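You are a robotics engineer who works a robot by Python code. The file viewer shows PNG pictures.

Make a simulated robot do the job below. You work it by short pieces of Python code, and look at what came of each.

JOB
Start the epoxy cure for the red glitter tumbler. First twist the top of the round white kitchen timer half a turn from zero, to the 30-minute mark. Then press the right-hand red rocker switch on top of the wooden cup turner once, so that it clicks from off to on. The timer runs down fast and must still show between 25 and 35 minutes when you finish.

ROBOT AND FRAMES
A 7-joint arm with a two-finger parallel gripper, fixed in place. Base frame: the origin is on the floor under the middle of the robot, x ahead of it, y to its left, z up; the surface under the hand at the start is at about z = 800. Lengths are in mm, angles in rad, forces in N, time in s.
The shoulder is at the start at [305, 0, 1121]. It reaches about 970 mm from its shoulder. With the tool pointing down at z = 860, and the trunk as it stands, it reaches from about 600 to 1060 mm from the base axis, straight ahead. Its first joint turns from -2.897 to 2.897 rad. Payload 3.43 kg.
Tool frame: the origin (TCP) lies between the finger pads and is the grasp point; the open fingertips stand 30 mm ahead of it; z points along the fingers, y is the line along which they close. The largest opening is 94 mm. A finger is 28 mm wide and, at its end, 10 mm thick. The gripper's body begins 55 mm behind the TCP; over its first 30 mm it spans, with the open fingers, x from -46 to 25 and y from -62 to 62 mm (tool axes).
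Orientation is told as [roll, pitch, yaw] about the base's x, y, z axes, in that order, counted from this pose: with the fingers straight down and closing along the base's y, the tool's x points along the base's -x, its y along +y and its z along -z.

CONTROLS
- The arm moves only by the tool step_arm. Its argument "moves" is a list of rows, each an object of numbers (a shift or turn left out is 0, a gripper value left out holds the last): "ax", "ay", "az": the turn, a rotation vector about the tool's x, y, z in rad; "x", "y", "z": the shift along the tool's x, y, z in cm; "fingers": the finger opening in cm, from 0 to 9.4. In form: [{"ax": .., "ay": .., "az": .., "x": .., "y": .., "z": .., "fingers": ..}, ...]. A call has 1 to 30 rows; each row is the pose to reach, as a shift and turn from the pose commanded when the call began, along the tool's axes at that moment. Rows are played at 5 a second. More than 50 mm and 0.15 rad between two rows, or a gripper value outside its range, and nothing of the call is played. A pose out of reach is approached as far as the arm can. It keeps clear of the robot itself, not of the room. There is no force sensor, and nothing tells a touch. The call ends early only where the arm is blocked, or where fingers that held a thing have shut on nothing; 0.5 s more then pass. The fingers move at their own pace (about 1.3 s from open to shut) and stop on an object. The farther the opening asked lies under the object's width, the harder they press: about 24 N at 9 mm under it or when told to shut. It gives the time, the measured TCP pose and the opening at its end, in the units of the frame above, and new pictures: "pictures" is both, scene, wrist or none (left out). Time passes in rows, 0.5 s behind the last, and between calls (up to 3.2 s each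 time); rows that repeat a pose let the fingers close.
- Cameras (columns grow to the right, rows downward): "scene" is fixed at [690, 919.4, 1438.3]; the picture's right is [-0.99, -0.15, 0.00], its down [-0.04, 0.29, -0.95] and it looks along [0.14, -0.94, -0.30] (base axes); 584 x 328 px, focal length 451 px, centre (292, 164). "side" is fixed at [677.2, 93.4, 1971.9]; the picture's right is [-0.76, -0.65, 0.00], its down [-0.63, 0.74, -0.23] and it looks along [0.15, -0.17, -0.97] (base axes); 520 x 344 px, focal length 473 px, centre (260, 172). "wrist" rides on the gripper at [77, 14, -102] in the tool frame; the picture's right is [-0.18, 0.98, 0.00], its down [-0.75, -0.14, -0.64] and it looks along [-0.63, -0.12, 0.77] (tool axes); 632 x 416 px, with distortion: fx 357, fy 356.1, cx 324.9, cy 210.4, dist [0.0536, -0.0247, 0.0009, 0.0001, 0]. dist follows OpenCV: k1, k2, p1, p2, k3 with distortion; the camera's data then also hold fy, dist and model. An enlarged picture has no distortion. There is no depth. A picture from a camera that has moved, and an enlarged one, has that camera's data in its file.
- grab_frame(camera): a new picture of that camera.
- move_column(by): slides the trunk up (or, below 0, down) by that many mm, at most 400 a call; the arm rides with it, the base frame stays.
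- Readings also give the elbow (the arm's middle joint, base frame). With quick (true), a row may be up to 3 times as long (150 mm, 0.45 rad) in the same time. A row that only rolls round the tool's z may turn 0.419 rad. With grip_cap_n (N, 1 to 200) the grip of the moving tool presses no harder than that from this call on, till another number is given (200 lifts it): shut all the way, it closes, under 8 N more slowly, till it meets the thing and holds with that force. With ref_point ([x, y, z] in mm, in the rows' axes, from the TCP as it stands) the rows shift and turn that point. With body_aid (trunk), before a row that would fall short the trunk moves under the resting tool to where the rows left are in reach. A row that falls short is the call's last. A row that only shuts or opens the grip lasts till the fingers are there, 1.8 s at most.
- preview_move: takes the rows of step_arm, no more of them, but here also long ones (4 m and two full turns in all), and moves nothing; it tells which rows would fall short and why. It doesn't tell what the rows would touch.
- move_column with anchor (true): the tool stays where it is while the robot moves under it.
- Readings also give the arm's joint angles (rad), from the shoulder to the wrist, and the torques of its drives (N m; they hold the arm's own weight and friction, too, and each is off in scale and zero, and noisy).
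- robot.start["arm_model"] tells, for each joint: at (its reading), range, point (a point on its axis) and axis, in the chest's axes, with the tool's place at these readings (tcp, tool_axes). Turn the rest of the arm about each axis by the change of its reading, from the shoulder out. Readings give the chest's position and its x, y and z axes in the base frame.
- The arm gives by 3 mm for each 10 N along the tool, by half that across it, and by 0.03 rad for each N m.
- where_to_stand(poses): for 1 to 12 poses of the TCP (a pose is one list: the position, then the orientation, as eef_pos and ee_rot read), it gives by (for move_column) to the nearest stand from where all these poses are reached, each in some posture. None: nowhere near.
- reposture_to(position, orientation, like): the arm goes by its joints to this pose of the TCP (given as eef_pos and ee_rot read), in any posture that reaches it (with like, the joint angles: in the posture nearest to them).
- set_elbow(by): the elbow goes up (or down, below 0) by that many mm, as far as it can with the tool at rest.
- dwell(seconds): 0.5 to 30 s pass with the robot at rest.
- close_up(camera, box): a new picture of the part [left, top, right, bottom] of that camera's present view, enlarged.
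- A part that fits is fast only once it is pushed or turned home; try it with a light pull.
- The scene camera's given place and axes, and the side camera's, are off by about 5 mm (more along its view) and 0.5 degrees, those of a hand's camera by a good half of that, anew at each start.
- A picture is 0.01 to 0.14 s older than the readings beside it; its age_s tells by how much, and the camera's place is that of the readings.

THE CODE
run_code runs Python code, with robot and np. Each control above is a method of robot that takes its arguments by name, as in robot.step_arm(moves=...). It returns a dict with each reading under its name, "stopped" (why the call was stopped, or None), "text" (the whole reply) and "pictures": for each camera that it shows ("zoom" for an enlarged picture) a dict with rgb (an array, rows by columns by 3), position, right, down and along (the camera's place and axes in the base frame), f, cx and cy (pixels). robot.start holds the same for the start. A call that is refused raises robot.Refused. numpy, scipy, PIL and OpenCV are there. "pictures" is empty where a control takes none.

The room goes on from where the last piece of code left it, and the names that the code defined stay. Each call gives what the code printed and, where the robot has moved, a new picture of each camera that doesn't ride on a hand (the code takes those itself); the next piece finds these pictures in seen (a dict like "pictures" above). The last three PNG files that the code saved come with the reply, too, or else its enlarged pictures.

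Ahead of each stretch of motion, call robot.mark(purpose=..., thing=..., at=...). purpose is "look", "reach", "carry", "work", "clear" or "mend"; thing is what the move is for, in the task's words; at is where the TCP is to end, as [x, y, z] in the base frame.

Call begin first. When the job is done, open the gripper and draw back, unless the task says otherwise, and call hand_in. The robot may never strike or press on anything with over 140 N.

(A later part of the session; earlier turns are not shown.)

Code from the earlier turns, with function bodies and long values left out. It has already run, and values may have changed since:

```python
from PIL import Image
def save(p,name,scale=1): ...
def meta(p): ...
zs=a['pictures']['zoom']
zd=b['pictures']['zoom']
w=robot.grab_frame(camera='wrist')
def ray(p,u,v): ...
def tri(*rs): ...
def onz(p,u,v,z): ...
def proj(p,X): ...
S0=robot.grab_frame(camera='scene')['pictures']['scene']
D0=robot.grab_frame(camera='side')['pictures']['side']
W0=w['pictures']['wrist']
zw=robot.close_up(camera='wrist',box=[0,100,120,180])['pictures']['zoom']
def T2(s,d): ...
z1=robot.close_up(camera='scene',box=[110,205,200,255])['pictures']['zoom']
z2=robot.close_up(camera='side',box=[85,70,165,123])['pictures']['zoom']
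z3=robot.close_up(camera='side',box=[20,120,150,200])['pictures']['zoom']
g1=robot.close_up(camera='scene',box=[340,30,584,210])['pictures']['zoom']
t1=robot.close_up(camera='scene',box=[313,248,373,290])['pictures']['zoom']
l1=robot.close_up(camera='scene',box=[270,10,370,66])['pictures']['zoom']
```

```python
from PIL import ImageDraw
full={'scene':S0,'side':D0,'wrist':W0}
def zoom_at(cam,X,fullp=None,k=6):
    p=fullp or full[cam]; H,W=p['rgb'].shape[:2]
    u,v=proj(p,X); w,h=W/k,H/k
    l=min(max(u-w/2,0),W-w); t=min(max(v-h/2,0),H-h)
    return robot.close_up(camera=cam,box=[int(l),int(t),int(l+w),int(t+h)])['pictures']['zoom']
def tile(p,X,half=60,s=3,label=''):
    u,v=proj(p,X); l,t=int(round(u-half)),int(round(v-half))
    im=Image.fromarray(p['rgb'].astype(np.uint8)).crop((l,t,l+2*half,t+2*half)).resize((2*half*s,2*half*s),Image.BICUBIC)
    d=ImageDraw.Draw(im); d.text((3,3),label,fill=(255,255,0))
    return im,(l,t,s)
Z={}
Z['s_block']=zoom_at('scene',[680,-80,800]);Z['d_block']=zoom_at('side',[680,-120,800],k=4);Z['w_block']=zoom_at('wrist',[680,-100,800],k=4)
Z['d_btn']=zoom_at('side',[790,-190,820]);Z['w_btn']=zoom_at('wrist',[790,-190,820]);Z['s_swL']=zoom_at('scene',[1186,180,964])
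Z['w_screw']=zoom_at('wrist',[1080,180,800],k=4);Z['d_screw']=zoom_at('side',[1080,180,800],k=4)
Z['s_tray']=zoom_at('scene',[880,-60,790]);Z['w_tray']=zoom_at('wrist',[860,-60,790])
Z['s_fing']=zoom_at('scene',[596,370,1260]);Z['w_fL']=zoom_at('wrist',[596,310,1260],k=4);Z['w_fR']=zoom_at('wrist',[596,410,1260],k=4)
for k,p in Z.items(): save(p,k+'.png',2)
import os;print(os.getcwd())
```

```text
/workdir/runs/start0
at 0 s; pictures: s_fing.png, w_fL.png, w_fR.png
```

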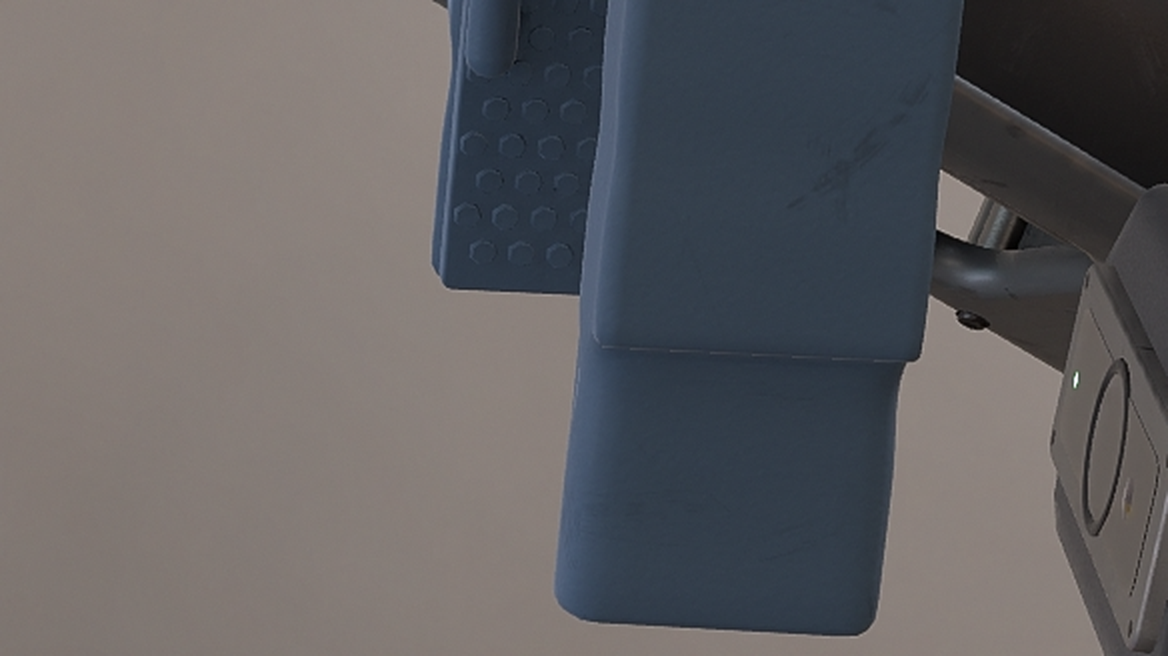

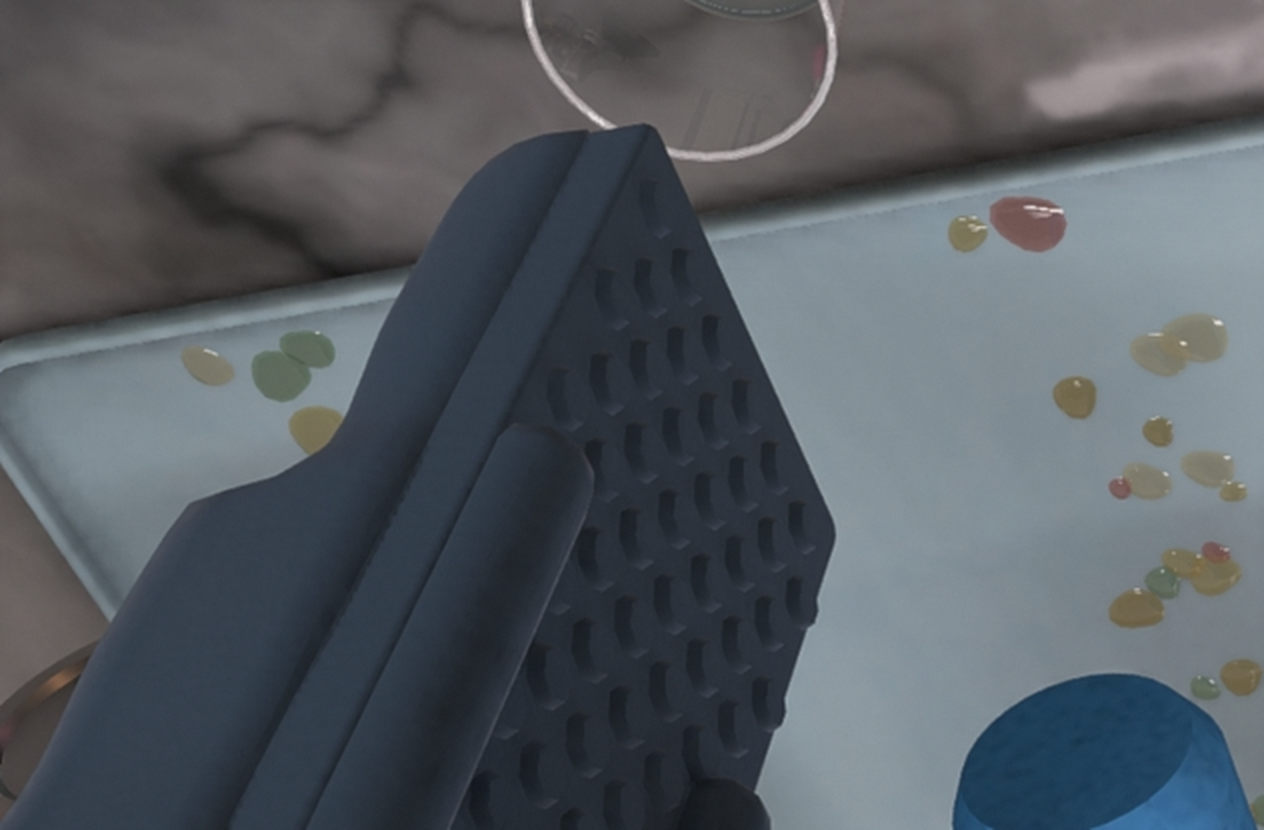

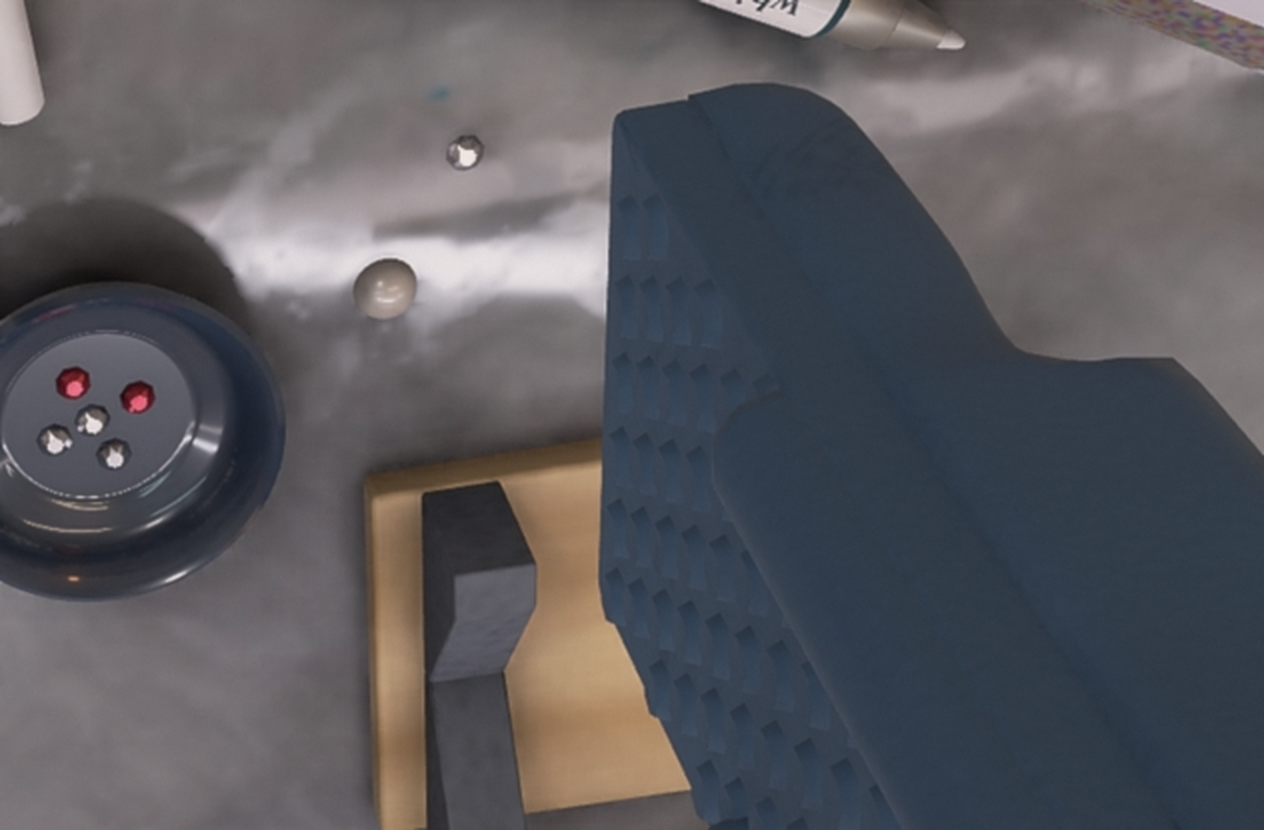

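View /workdir/runs/start0/s_block.png

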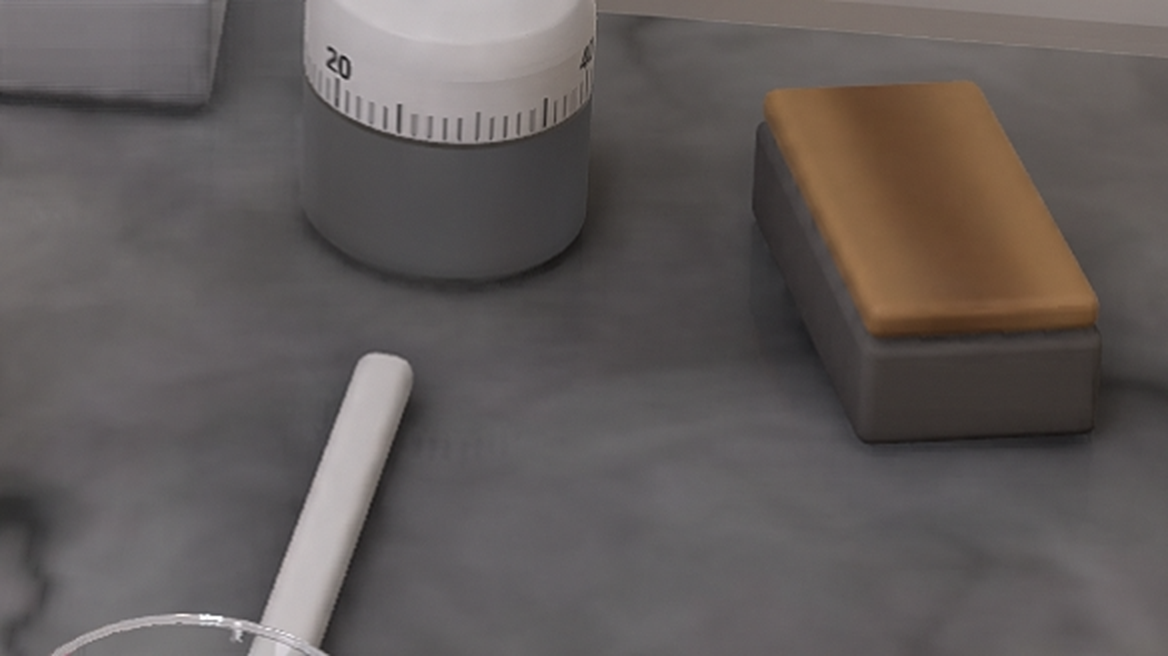

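View /workdir/runs/start0/d_block.png

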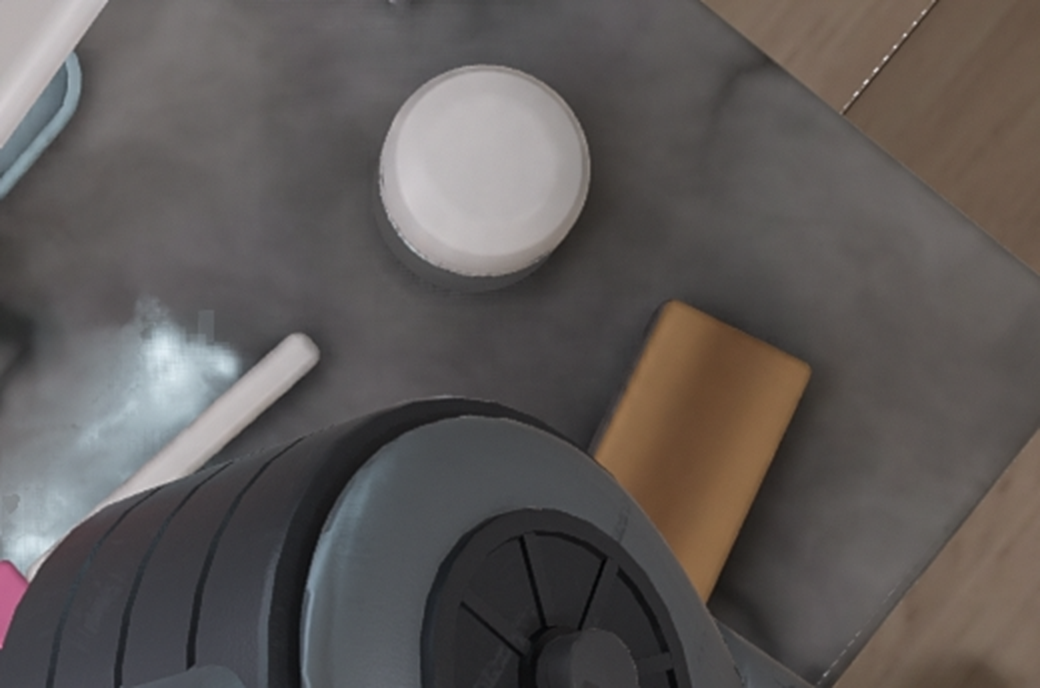

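View /workdir/runs/start0/w_block.png

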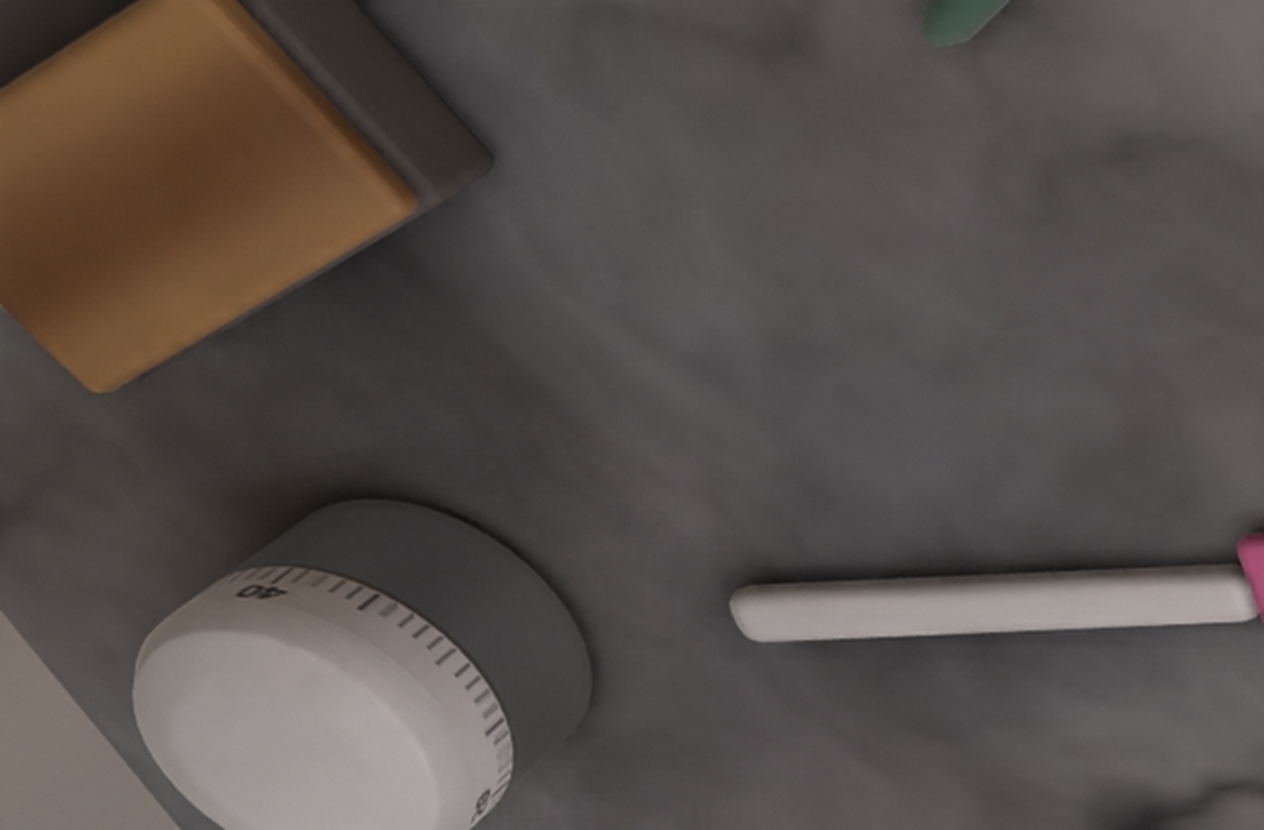

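View /workdir/runs/start0/d_btn.png

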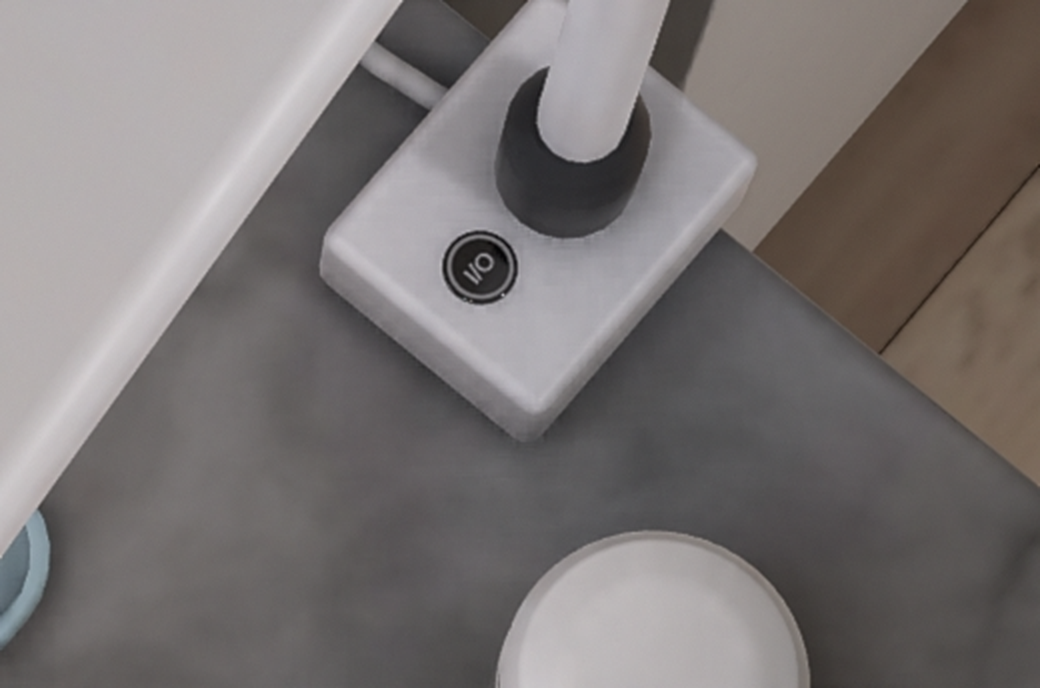

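View /workdir/runs/start0/w_btn.png

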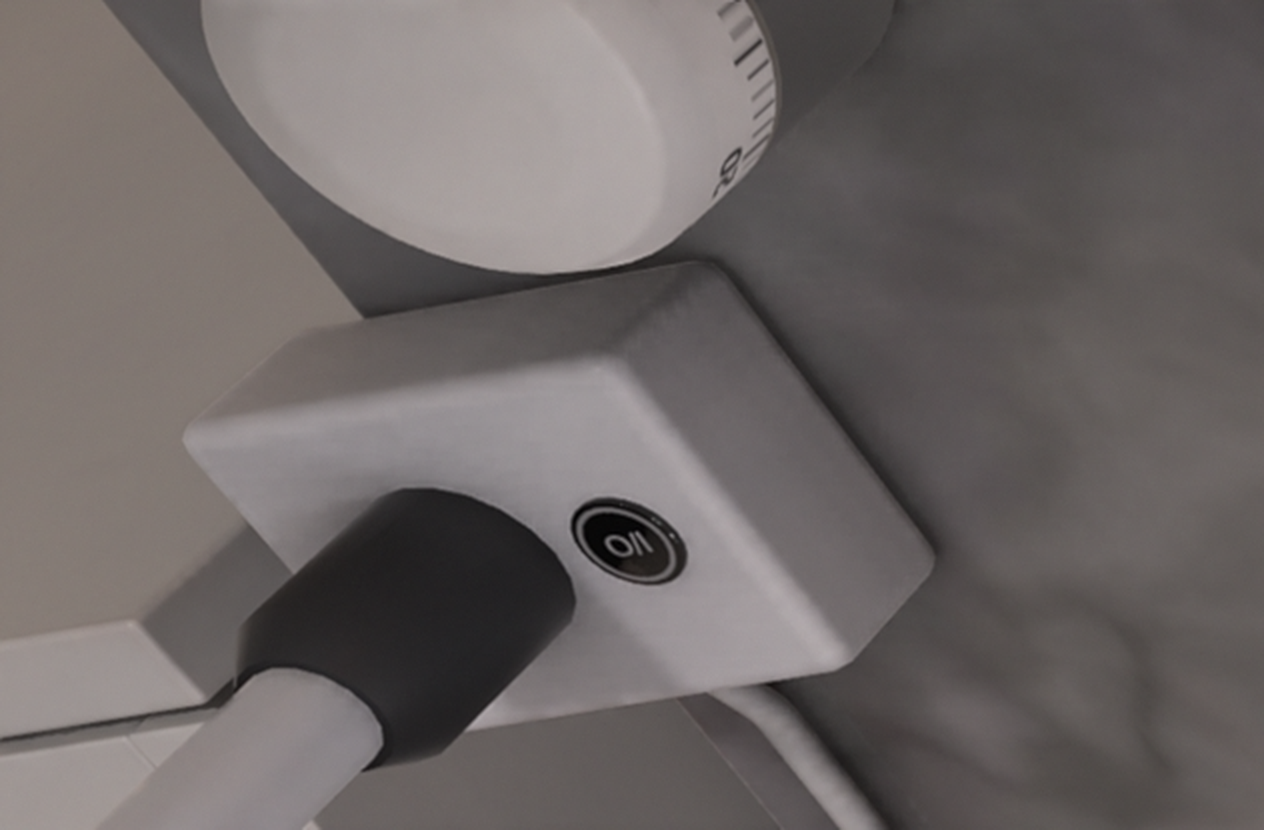

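View /workdir/runs/start0/s_swL.png

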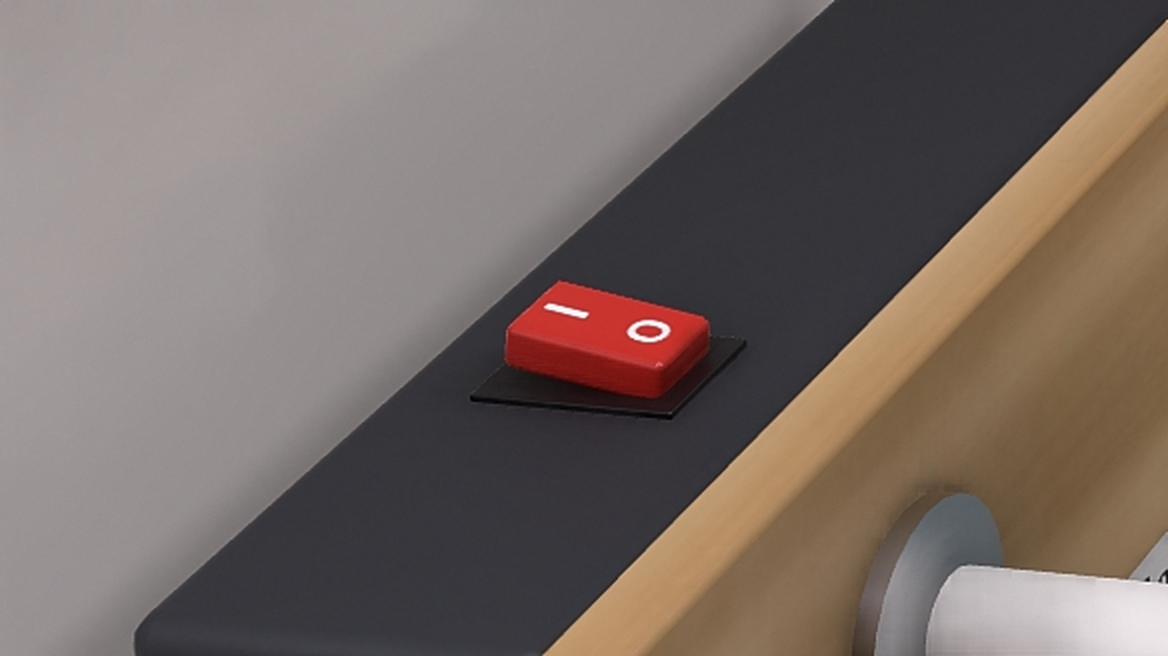

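View /workdir/runs/start0/w_screw.png

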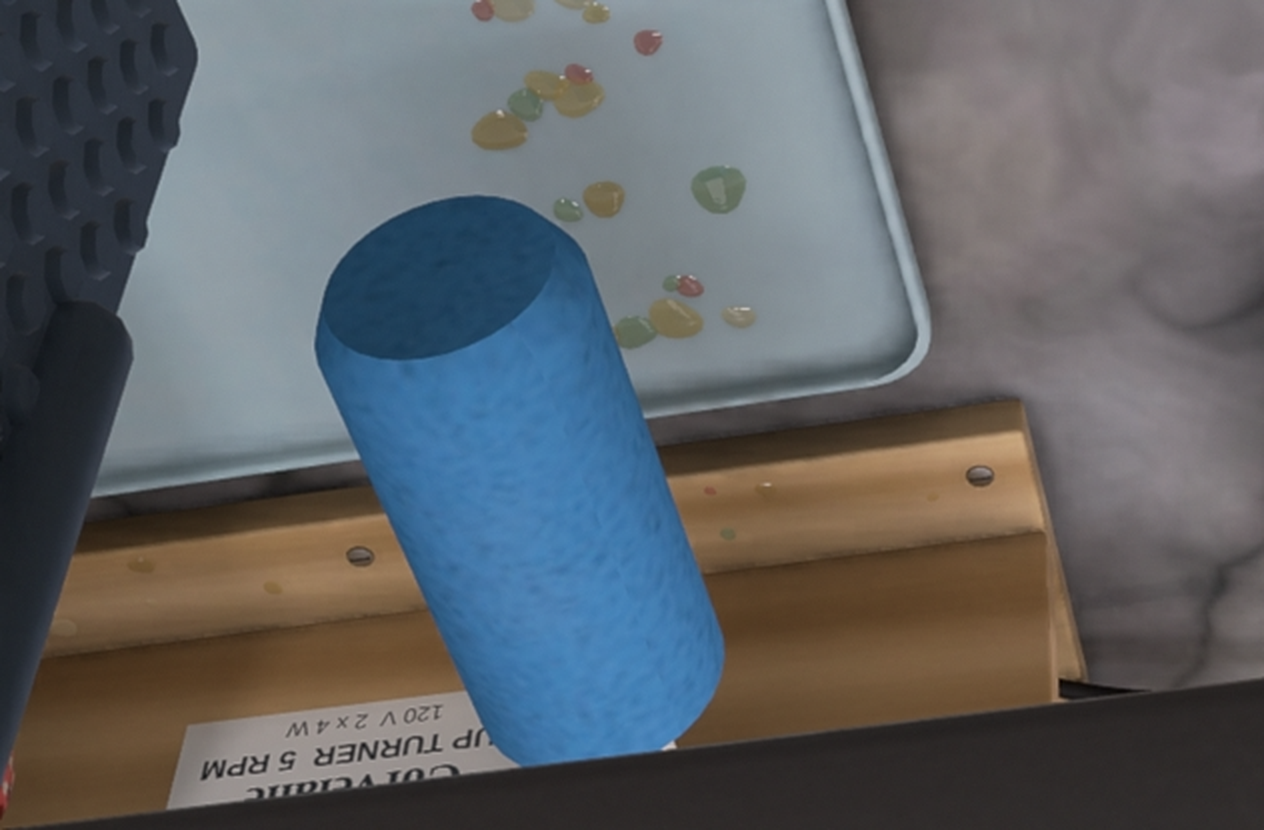

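View /workdir/runs/start0/d_screw.png

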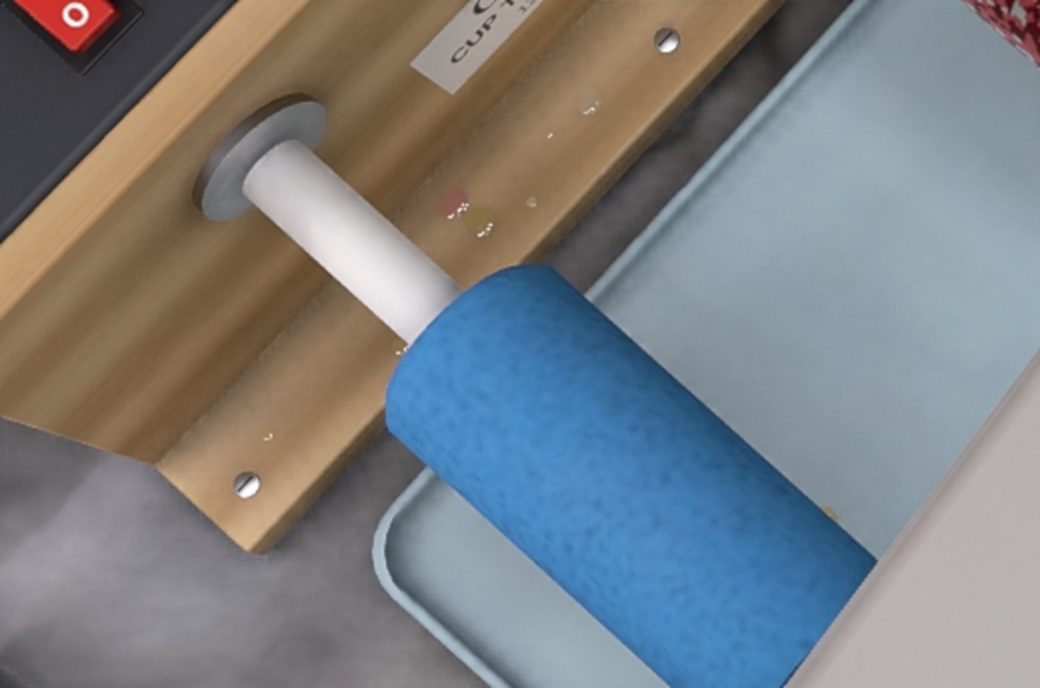

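View /workdir/runs/start0/s_tray.png

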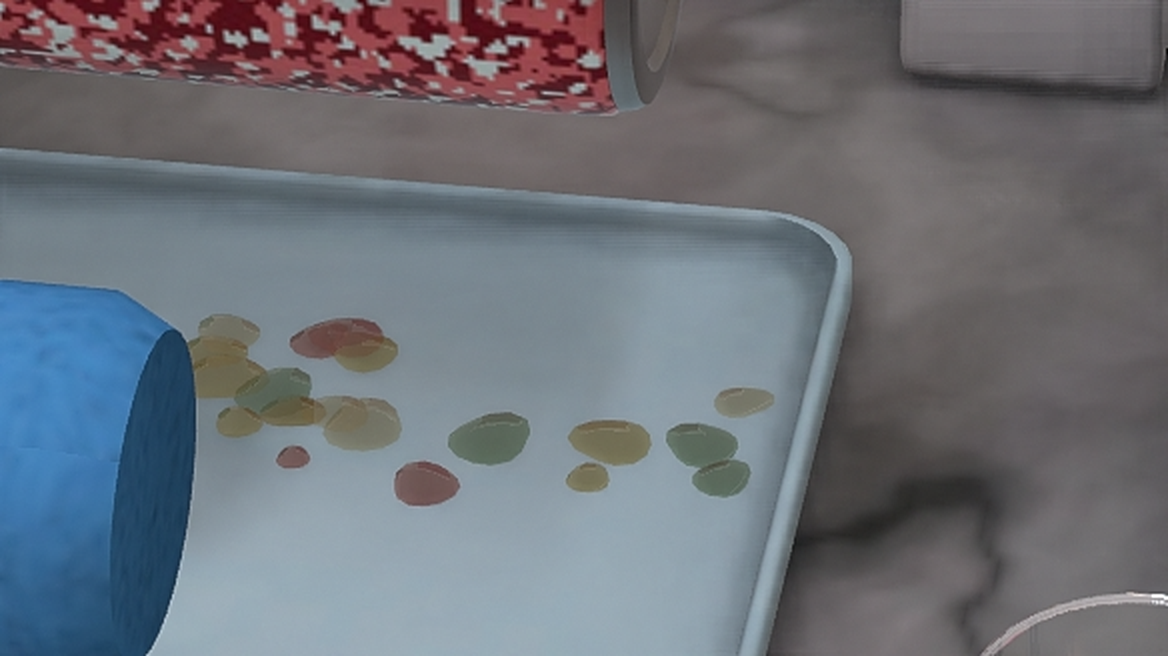

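```python
from scipy.spatial.transform import Rotation as Rot
from scipy.optimize import least_squares
R0=np.diag([-1.,1,-1])
def Rtool(rpy): return Rot.from_euler('xyz',rpy).as_matrix()@R0
def corr(p,c):
    q=dict(p);R=np.array([p['right'],p['down'],p['along']]).T
    q['position']=np.array(p['position'])+R@c[:3]
    R2=R@Rot.from_rotvec(c[3:]).as_matrix();q['right'],q['down'],q['along']=R2.T
    return q
obs=[] # name, cam, pic, u, v, sigma(px of the picture)
def O(name,cam,p,u,v,s=2,sig=1.0): obs.append((name,cam,p,u/s,v/s,sig))
O('btn','scene',t1,148,170,2.5);O('btn','side',Z['d_btn'],480,266);O('btn','wrist',Z['w_btn'],627,544)
O('RO','scene',z1,565,283);O('RO','side',z2,504.5,340.5)
O('RI','scene',z1,490.5,265.5);O('RI','side',z2,441.5,284)
O('Rb1','scene',z1,591,352,sig=1.5);O('Rb1','side',z2,511,437,sig=1.5)
O('Rb2','scene',z1,646,297,sig=1.5);O('Rb2','side',z2,605,342,sig=1.5)
O('Rb3','scene',z1,409,340,sig=1.5);O('Rb3','side',z2,366,313,sig=1.5)
O('LO','scene',Z['s_swL'],648.5,330.5);O('LO','side',z3,315,358.5)
O('LI','scene',Z['s_swL'],566.5,311);O('LI','side',z3,274,323)
O('sc1','side',Z['d_screw'],666.5,40);O('sc1','wrist',Z['w_screw'],360,556)
O('sc2','side',Z['d_screw'],246.5,484.5);O('sc2','wrist',Z['w_screw'],980,476)
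O('lab','side',z3,943,176);O('lab','wrist',Z['w_screw'],187,725)
O('dr1','scene',Z['s_tray'],744,402);O('dr1','wrist',Z['w_fL'],208,366)
O('dr2','scene',Z['s_tray'],721,478);O('dr2','wrist',Z['w_fL'],307,349)
O('blk','scene',Z['s_block'],768,92,sig=3);O('blk','side',Z['d_block'],672,300,sig=2);O('blk','wrist',Z['w_block'],100,392,sig=3)
O('t25','scene',t1,655,437,2.5);O('t25','wrist',Z['w_btn'],736,64)
O('t35','scene',t1,892,428,2.5);O('t35','wrist',Z['w_block'],361,608)
O('t30','scene',t1,782,450,2.5);O('t30','wrist',Z['w_block'],437,662)
# fingertip corners (tool frame)
st=robot.start;Rs=Rtool(st['ee_rot']);Ps=np.array(st['eef_pos'])
fobs=[((1,-1,0),'wrist',Z['w_fL'],651/2,121/2,Ps,Rs),((-1,-1,0),'wrist',Z['w_fL'],838/2,532/2,Ps,Rs),((1,1,0),'wrist',Z['w_fR'],613/2,110/2,Ps,Rs),((-1,1,0),'wrist',Z['w_fR'],598/2,588/2,Ps,Rs),
      ((-1,-1,0),'scene',Z['s_fing'],440/2,289/2,Ps,Rs),((1,1,1),'scene',Z['s_fing'],874/2,637/2,Ps,Rs)]
cams=['scene','side','wrist']
extra=[]
def BA(verbose=True):
    names=sorted({o[0] for o in obs})
    X0=[tri(*[ray(o[2],o[3],o[4]) for o in obs if o[0]==n])[0] for n in names]
    def unpack(x):
        return {c:x[6*i:6*i+6]*np.array([1,1,1,.001,.001,.001]) for i,c in enumerate(cams)},x[18:22],{n:x[22+3*i:25+3*i] for i,n in enumerate(names)}
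    def res(x):
        C,F,P=unpack(x);r=[]
        for n,c,p,u,v,s in obs: r+=list((proj(corr(p,C[c]),P[n])-[u,v])/s)
        for (sx,sy,o),c,p,u,v,Pp,Rp in fobs:
            X=Pp+Rp@np.array([sx*F[0],sy*(F[1]+o*F[3]),F[2]]);r+=list((proj(corr(p,C[c]),X)-[u,v])/3)
        r+=list((F-[14,47.5,30,8])/[.7,.7,.5,2])
        for c in cams: r+=list(C[c]/(np.array([4,4,7,.007,.007,.007])*(.55 if c=='wrist' else 1)))
        r+=[(P['RO'][2]-P['LO'][2])/.3,(P['sc1'][2]-P['sc2'][2])/.3,(P['t25'][2]-P['t35'][2])/.2,(P['Rb1'][2]-P['Rb3'][2])/.3]
        for e in extra: r+=list(e(C,P))
        return np.array(r)
    s=least_squares(res,np.r_[np.zeros(18),[14,47.5,30,8],np.ravel(X0)])
    C,F,P=unpack(s.x);sd=np.sqrt(np.diag(np.linalg.inv(s.jac.T@s.jac)))
    if verbose:
        print('cost',2*s.cost,len(s.fun)-len(s.x),'F',F.round(2))
        for c in cams: print(c,C[c][:3].round(1),np.degrees(C[c][3:]).round(2))
        for i,n in enumerate(names): print(n,P[n].round(1),sd[22+3*i:25+3*i].round(1))
        print('big',[(o[0],o[1],s.fun[2*i:2*i+2].round(1)) for i,o in enumerate(obs+fobs) if abs(s.fun[2*i:2*i+2]).max()>1.8])
    return C,F,P
np.set_printoptions(suppress=True,linewidth=160)
C,F,P=BA()
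```

```text
cost 6.129416835818156 37 F [13.78 47.9  30.04  8.67]
scene [-2.8 -3.6  5.3] [ 0.17 -0.22 -0.11]
side [-0.5  1.4 -2.3] [-0.27 -0.09  0.  ]
wrist [-1.8 -0.6 -0.2] [-0.05 -0.09 -0.02]
LI [1188.   187.2  980. ] [4.9 2.7 3.6]
LO [1173.6  187.1  977.6] [4.8 2.6 3.6]
RI [1187.4  -13.3  980. ] [5.  3.7 3.7]
RO [1172.9  -13.1  977.6] [4.8 3.7 3.6]
Rb1 [1163.5   -1.9  969.6] [4.8 3.7 3.8]
Rb2 [1163.3  -25.1  969.9] [4.8 3.8 3.8]
Rb3 [1199.    -2.   969.6] [5.1 3.7 3.8]
blk [ 652.3 -148.2  830.2] [2.  4.8 4.5]
btn [ 804.9 -188.   833. ] [2.6 4.9 4.4]
dr1 [848.5 -33.1 803.8] [2.7 3.7 4.4]
dr2 [849.   -7.4 802.9] [2.7 3.5 4.3]
lab [1131.4   31.6  849.1] [5.1 3.6 5.1]
sc1 [1107.1   86.6  813.5] [5.  3.3 5.6]
sc2 [1107.6  272.4  813.5] [5.1 2.3 5.6]
t25 [ 730.  -110.   842.7] [2.1 4.2 4. ]
t30 [ 713.4 -109.9  842.2] [2.  4.2 4.1]
t35 [ 699.4 -116.8  842.7] [2.  4.2 4. ]
big []
at 0 s; pictures: none, as the robot has not moved
```

```python
def circ(c,r,z,n=720):
    a=np.linspace(0,2*np.pi,n);return np.c_[c[0]+r*np.cos(a),c[1]+r*np.sin(a),np.full(n,z)]
def dcirc(p,pts,c,r,z):
    q=proj(p,circ(c,r,z,1441));ce=q.mean(0);out=[]
    for x in pts:
        i=np.argmin(((q[:-1]-x)**2).sum(1));t=q[(i+1)%1440]-q[(i-1)%1440];n=np.array([t[1],-t[0]]);n/=np.linalg.norm(n)
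        if n@(q[i]-ce)<0:n=-n
        out.append(n@(x-q[i]))
    return out
seam=[('scene',t1,np.array([(505,397),(553,452),(655,492),(760,503),(890,480),(955,437)])/2.5),
      ('wrist',Z['w_block'],np.array([(245,568),(290,566),(378,591),(452,648),(503,723),(513,770)])/2)]
sh=[('side',Z['d_block'],np.array([(485,65),(591,170),(380,170),(560,95),(411,95)])/2)]
def f(x):
    r=[]
    for c,p,pts in seam:r+=dcirc(corr(p,C[c]),pts,x[:2],x[2],x[3])
    for c,p,pts in sh:r+=dcirc(corr(p,C[c]),pts,x[:2],x[2],x[3]+15)
    return r
s=least_squares(f,[720,-140,32,835]);print(s.x,s.fun.round(1));tx=s.x
def overlay(p,curves,name,s=2.5,pts=()):
    im=Image.fromarray(p['rgb'].astype(np.uint8));im=im.resize((int(im.width*s),int(im.height*s)),Image.LANCZOS);d=ImageDraw.Draw(im)
    for cv in curves: d.line([tuple(q) for q in proj(p,cv)*s],fill=(0,255,0))
    for X in pts:
        u,v=proj(p,X)*s;d.ellipse([u-3,v-3,u+3,v+3],outline=(0,255,255))
    im.save(name)
cv=[circ(tx,tx[2],tx[3]),circ(tx,tx[2],tx[3]+15),circ(tx,tx[2],801),circ(tx,tx[2]-3,tx[3]+24)]
overlay(corr(t1,C['scene']),cv,'a.png',pts=[[tx[0],tx[1],z] for z in (860,865,870)])
overlay(corr(zw,C['wrist']),cv,'b.png',2,pts=[[tx[0],tx[1],z] for z in (860,865,870)])
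def row(P0,Rc,Pt,Rt,f=None):
    d=Rc.T@(np.asarray(Pt)-P0)/10;a=Rot.from_matrix(Rc.T@Rt).as_rotvec()
    r=dict(x=d[0],y=d[1],z=d[2],ax=a[0],ay=a[1],az=a[2]);r={k:float(v) for k,v in r.items()}
    if f is not None:r['fingers']=float(f)
    return r
pv=robot.preview_move(moves=[row(Ps,Rs,[720,-141,930],Rtool([0,0,1.0])),row(Ps,Rs,[720,-141,868],Rtool([0,0,1.0])),row(Ps,Rs,[720,-141,868],Rtool([0,0,-0.5])),row(Ps,Rs,[720,-141,868],Rtool([0,0,-2.3]))])
print(pv)
```

```text
[ 721.02407832 -140.58930662   31.18148011  834.39263808] [-0.1  1.   0.6  0.3  0.2  1.   0.3 -0.3 -0.2 -2.4 -2.2  0.5 -1.   0.2  2.2 -0.4 -0.2]
{'stopped': None, 'text': 'would fall short: row 1, 2, 3 (row 1: joint 7 at its end (1 is at the shoulder); short by 69.0 mm and 0.105 rad; another posture of the arm reaches the last pose; with body_aid the robot looks for a place from which the rows are in reach)', 'would fall short': 'row 1, 2, 3 (row 1: joint 7 at its end (1 is at the shoulder); short by 69.0 mm and 0.105 rad; another posture of the arm reaches the last pose; with body_aid the robot looks for a place from which the rows are in reach)', 'pictures': {}}
at 0 s; pictures: scene, side, a.png, b.png
```

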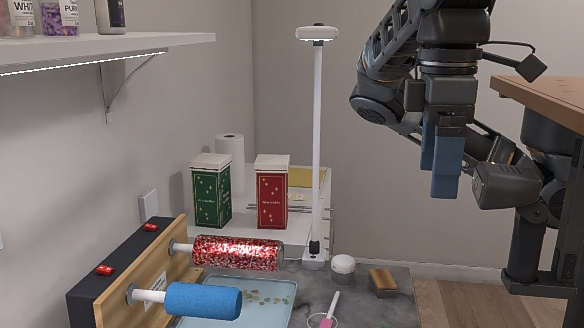

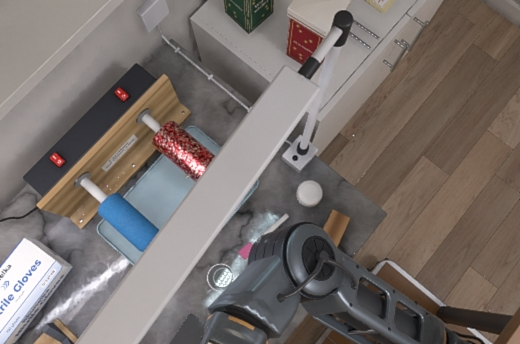

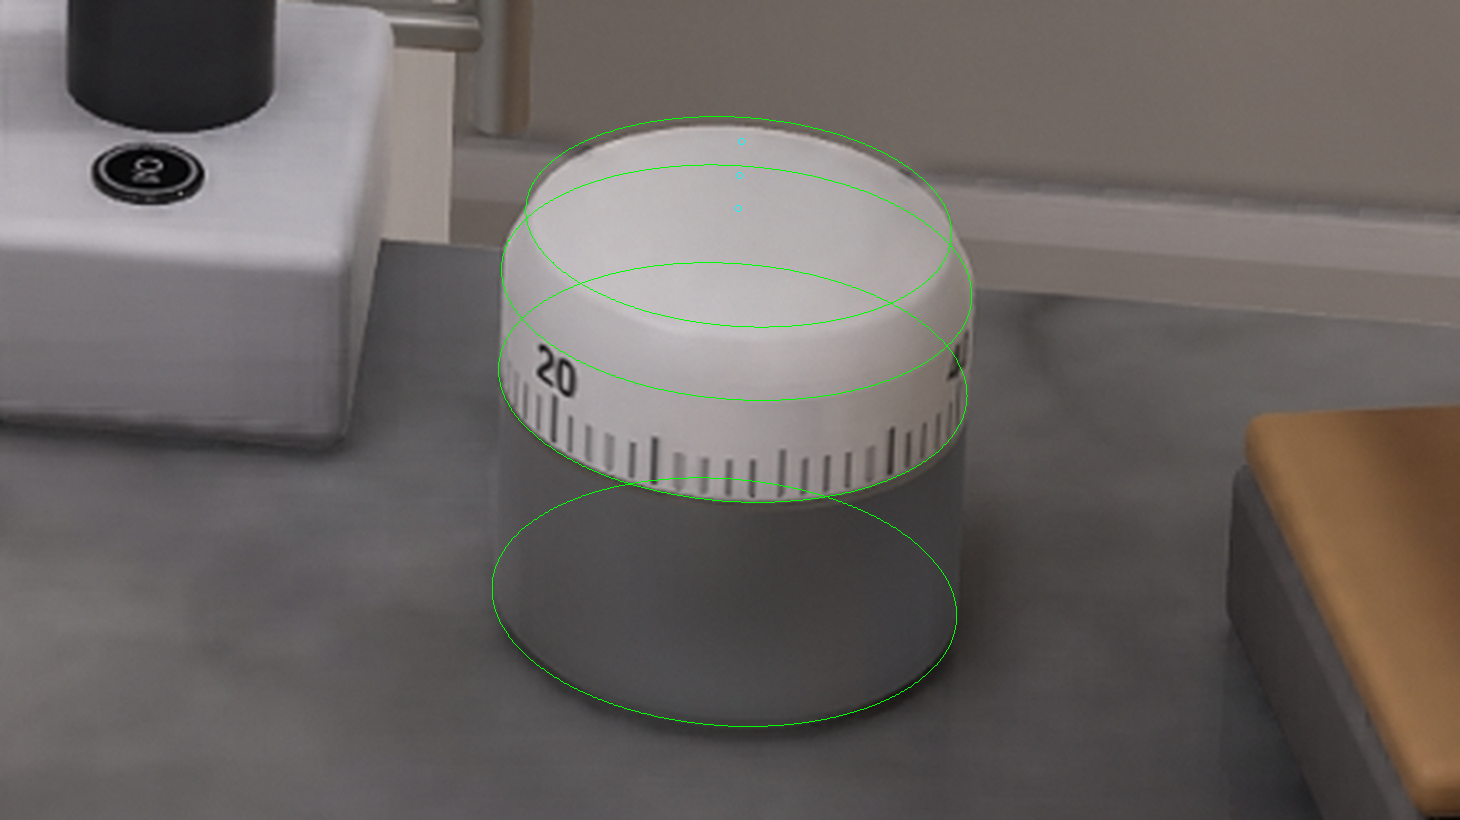

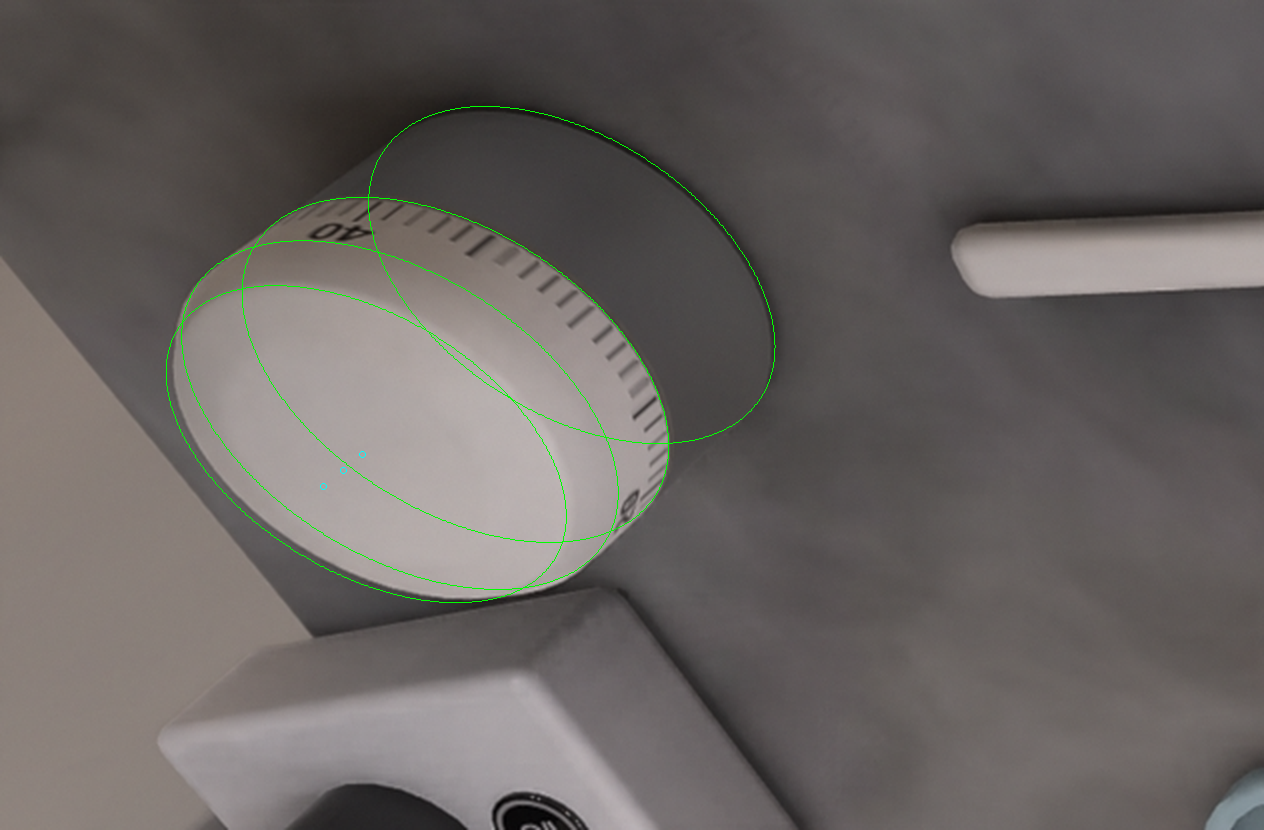

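```python
AM=st['arm_model'];qa=np.array(AM['at']);lim=np.array(AM['range']);pt=np.array(AM['point']);axs=np.array(AM['axis']);axs/=np.linalg.norm(axs,axis=1)[:,None]
chest=np.array(st['chest position']);CA=np.array(st['chest axes']).T
def FK(q,ch=None):
    ch=chest if ch is None else ch
    R=CA.copy();t=ch.copy();ps=[];as_=[]
    for i in range(7):
        ps.append(R@pt[i]+t);as_.append(R@axs[i])
        Ri=Rot.from_rotvec(axs[i]*(q[i]-qa[i])).as_matrix()
        t=t+R@(pt[i]-Ri@pt[i]);R=R@Ri
    return R@np.array(AM['tcp'])+t,R@np.array(AM['tool_axes']).T,np.array(ps),np.array(as_)
def Jac(q,ch=None):
    p,R,ps,a=FK(q,ch);return np.r_[np.cross(a,p-ps).T/1000,a.T]
def IK(q,Pt,Rt,n=30):
    q=np.array(q,float)
    for _ in range(n):
        p,R,ps,a=FK(q);e=np.r_[(Pt-p)/1000,Rot.from_matrix(Rt@R.T).as_rotvec()]
        if abs(e).max()<1e-5:break
        J=Jac(q);q+=J.T@np.linalg.solve(J@J.T+1e-5*np.eye(6),e)
    return q
def slerp(Ra,Rb,t): return Ra@Rot.from_rotvec(t*Rot.from_matrix(Ra.T@Rb).as_rotvec()).as_matrix()
def sim(q,wps,n=20):
    for Pt,Rt in wps:
        p,R,_,_=FK(q)
        for t in np.linspace(0,1,n+1)[1:]: q=IK(q,p+t*(np.array(Pt)-p),slerp(R,Rt,t))
        ps=FK(q)[2];print(np.round(Pt),q.round(2),'elb',ps[3].round(),'wr',ps[5].round())
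    return q
Ry=lambda a:Rot.from_rotvec([0,a,0]).as_matrix()
Rsw=Ry(-np.radians(42))@Rtool([0,0,-np.pi/2])
q=sim(st['joint angles'],[([721,-141,930],Rtool([0,0,0])),([721,-141,868],Rtool([0,0,0])),([721,-141,868],Rtool([0,0,-1.6])),([721,-141,868],Rtool([0,0,-3.2])),([721,-141,1000],Rtool([0,0,-3.0])),([1170,-13,1010],Rsw)])
for y0 in (0.8,0.6,0.5,0.4,0.3,0.2,0.1,0,-.2):
    pv=robot.preview_move(moves=[row(Ps,Rs,[721,-141,930],Rtool([0,0,y0])),row(Ps,Rs,[721,-141,868],Rtool([0,0,y0])),row(Ps,Rs,[721,-141,868],Rtool([0,0,y0-1.6])),row(Ps,Rs,[721,-141,868],Rtool([0,0,y0-3.3]))])
    print(y0,pv['text'])
Sc=corr(S0,C['scene']);Dc=corr(D0,C['side'])
def T2(s,d): return tri(ray(Sc,s[0]/2.5,s[1]/2.5),ray(Dc,d[0]/2.5,d[1]/2.5))
print('pole top',T2((796,59),(857,42)));print('pole base',T2((786,603),(762,362)))
```

```text
[ 721 -141  930] [ 1.23  1.18 -1.25  2.13 -1.76  2.04 -2.35] elb [ 468. -343.  980.] wr [ 721. -141. 1135.]
[ 721 -141  868] [ 1.28  1.1  -1.37  2.12 -1.9   1.97 -2.41] elb [ 448. -336.  945.] wr [ 721. -141. 1073.]
[ 721 -141  868] [ 1.2   0.89 -1.18  2.12 -2.05  2.19 -0.92] elb [ 456. -289.  881.] wr [ 721. -141. 1073.]
[ 721 -141  868] [ 1.02  0.68 -0.88  2.12 -2.32  2.41  0.47] elb [ 473. -218.  824.] wr [ 721. -141. 1073.]
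[ 721 -141 1000] [ 0.84  0.92 -0.62  2.1  -1.96  2.61  0.56] elb [ 550. -238.  904.] wr [ 721. -141. 1205.]
[1170  -13 1010] [ 0.35  1.43 -1.04  0.82 -2.31  1.16 -1.19] elb [ 695. -105. 1084.] wr [1033.  -13. 1162.]
0.8 would fall short: row 1, 2 (row 1: joint 7 at its end (1 is at the shoulder); short by 25.0 mm and 0.035 rad; another posture of the arm reaches the last pose; with body_aid the robot looks for a place from which the rows are in reach)
0.6 every row is in reach
0.5 every row is in reach
0.4 every row is in reach
0.3 every row is in reach
0.2 every row is in reach
0.1 would fall short: row 4 (row 4: joint 7 at its end (1 is at the shoulder); short by 1.0 mm and 2.374 rad; another posture of the arm reaches the last pose; with body_aid the robot looks for a place from which the rows are in reach)
0 would fall short: row 4 (row 4: joint 7 at its end (1 is at the shoulder); short by 0.0 mm and 2.269 rad; another posture of the arm reaches the last pose; with body_aid the robot looks for a place from which the rows are in reach)
-0.2 would fall short: row 4 (row 4: joint 7 at its end (1 is at the shoulder); short by 0.0 mm and 2.077 rad; another posture of the arm reaches the last pose; with body_aid the robot looks for a place from which the rows are in reach)
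pole top (array([ 805.22674782, -215.19294164, 1443.53793114]), [1.2151690698183408, 1.2151690698181425])
pole base (array([ 805.06247825, -221.56816241,  863.05919815]), [0.36827877211963284, 0.36827877211963544])
at 0 s; pictures: scene, side
```

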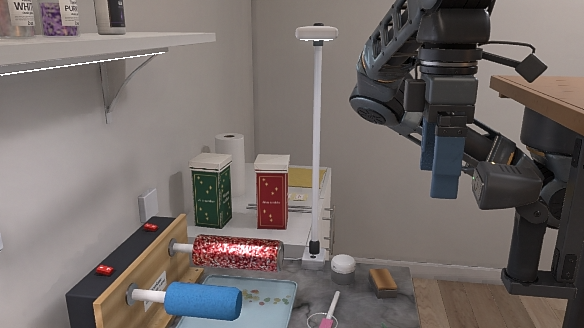

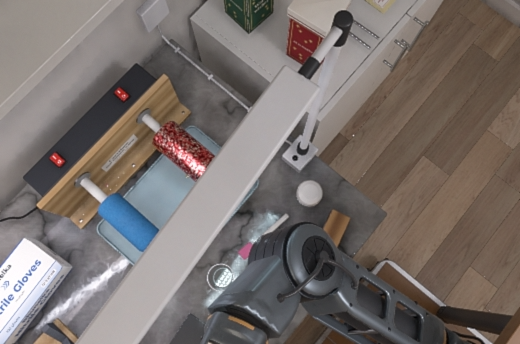

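```python
Pc=Ps.copy();Rc=Rs.copy();log=[]
def ease(n,a=0.3):
    t=(np.arange(n)+.5)/n;v=np.minimum(1,np.minimum(t,1-t)/a);v=np.sin(v*np.pi/2);return np.cumsum(v)/v.sum()
def bez(cp,s):
    from math import comb
    cp=np.array(cp,float);n=len(cp)-1;t=np.linspace(0,1,400)
    B=sum(comb(n,i)*(t**i*(1-t)**(n-i))[:,None]*cp[i] for i in range(n+1))
    L=np.r_[0,np.cumsum(np.linalg.norm(np.diff(B,axis=0),axis=1))]
    return np.array([np.interp(np.array(s)*L[-1],L,B[:,k]) for k in range(3)]).T
def rows(poses): return [row(Pc,Rc,*p) for p in poses]
def steps(poses):
    pp=[(Pc,Rc)]+[p[:2] for p in poses]
    return max(np.linalg.norm(np.array(b[0])-a[0]) for a,b in zip(pp,pp[1:])),max(Rot.from_matrix(a[1].T@b[1]).magnitude() for a,b in zip(pp,pp[1:]))
def go(poses,rws=None,**k):
    global Pc,Rc,last
    r=robot.step_arm(moves=rws or rows(poses),**k);Pc=np.array(poses[-1][0],float);Rc=poses[-1][1];last=r;log.append((Pc,Rc,r))
    print({k:r.get(k) for k in ('stopped','time_s','eef_pos','ee_rot','grip_width','joint angles','joint torques','elbow','chest position')});return r
s=ease(20)
pp=bez([Pc,[650,100,1150],[721,-141,1030],[721,-141,912]],s)
poses=[(p,slerp(Rc,Rtool([0,0,.5]),t),9.4) for p,t in zip(pp,s)]
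print(steps(poses))
pv=robot.preview_move(moves=rows(poses+[([721,-141,867],Rtool([0,0,y])) for y in (.5,-1,-2.9)]));print(pv['text'])
if pv['text'].startswith('every'):
    robot.mark(purpose='reach',thing='round white kitchen timer',at=[721,-141,912])
    r=go(poses,pictures='wrist');W1=r['pictures']['wrist'];save(W1,'w.png',2)
```

```text
(np.float64(41.76869519319931), 0.031862233769573756)
every row is in reach
{'stopped': None, 'time_s': 5.2, 'eef_pos': [718.9, -141.3, 913.1], 'ee_rot': [0.004, -0.001, 0.501], 'grip_width': 93.9, 'joint angles': [1.306, 1.543, -1.552, 2.135, -1.583, 1.6, -2.81], 'joint torques': [2.51, 20.16, 10.96, 0.53, -0.02, 0.0, -0.23], 'elbow': [450.6, -380.0, 1111.0], 'chest position': [307.1, -0.6, 1119.6]}
at 5 s; pictures: scene, side, w.png
```

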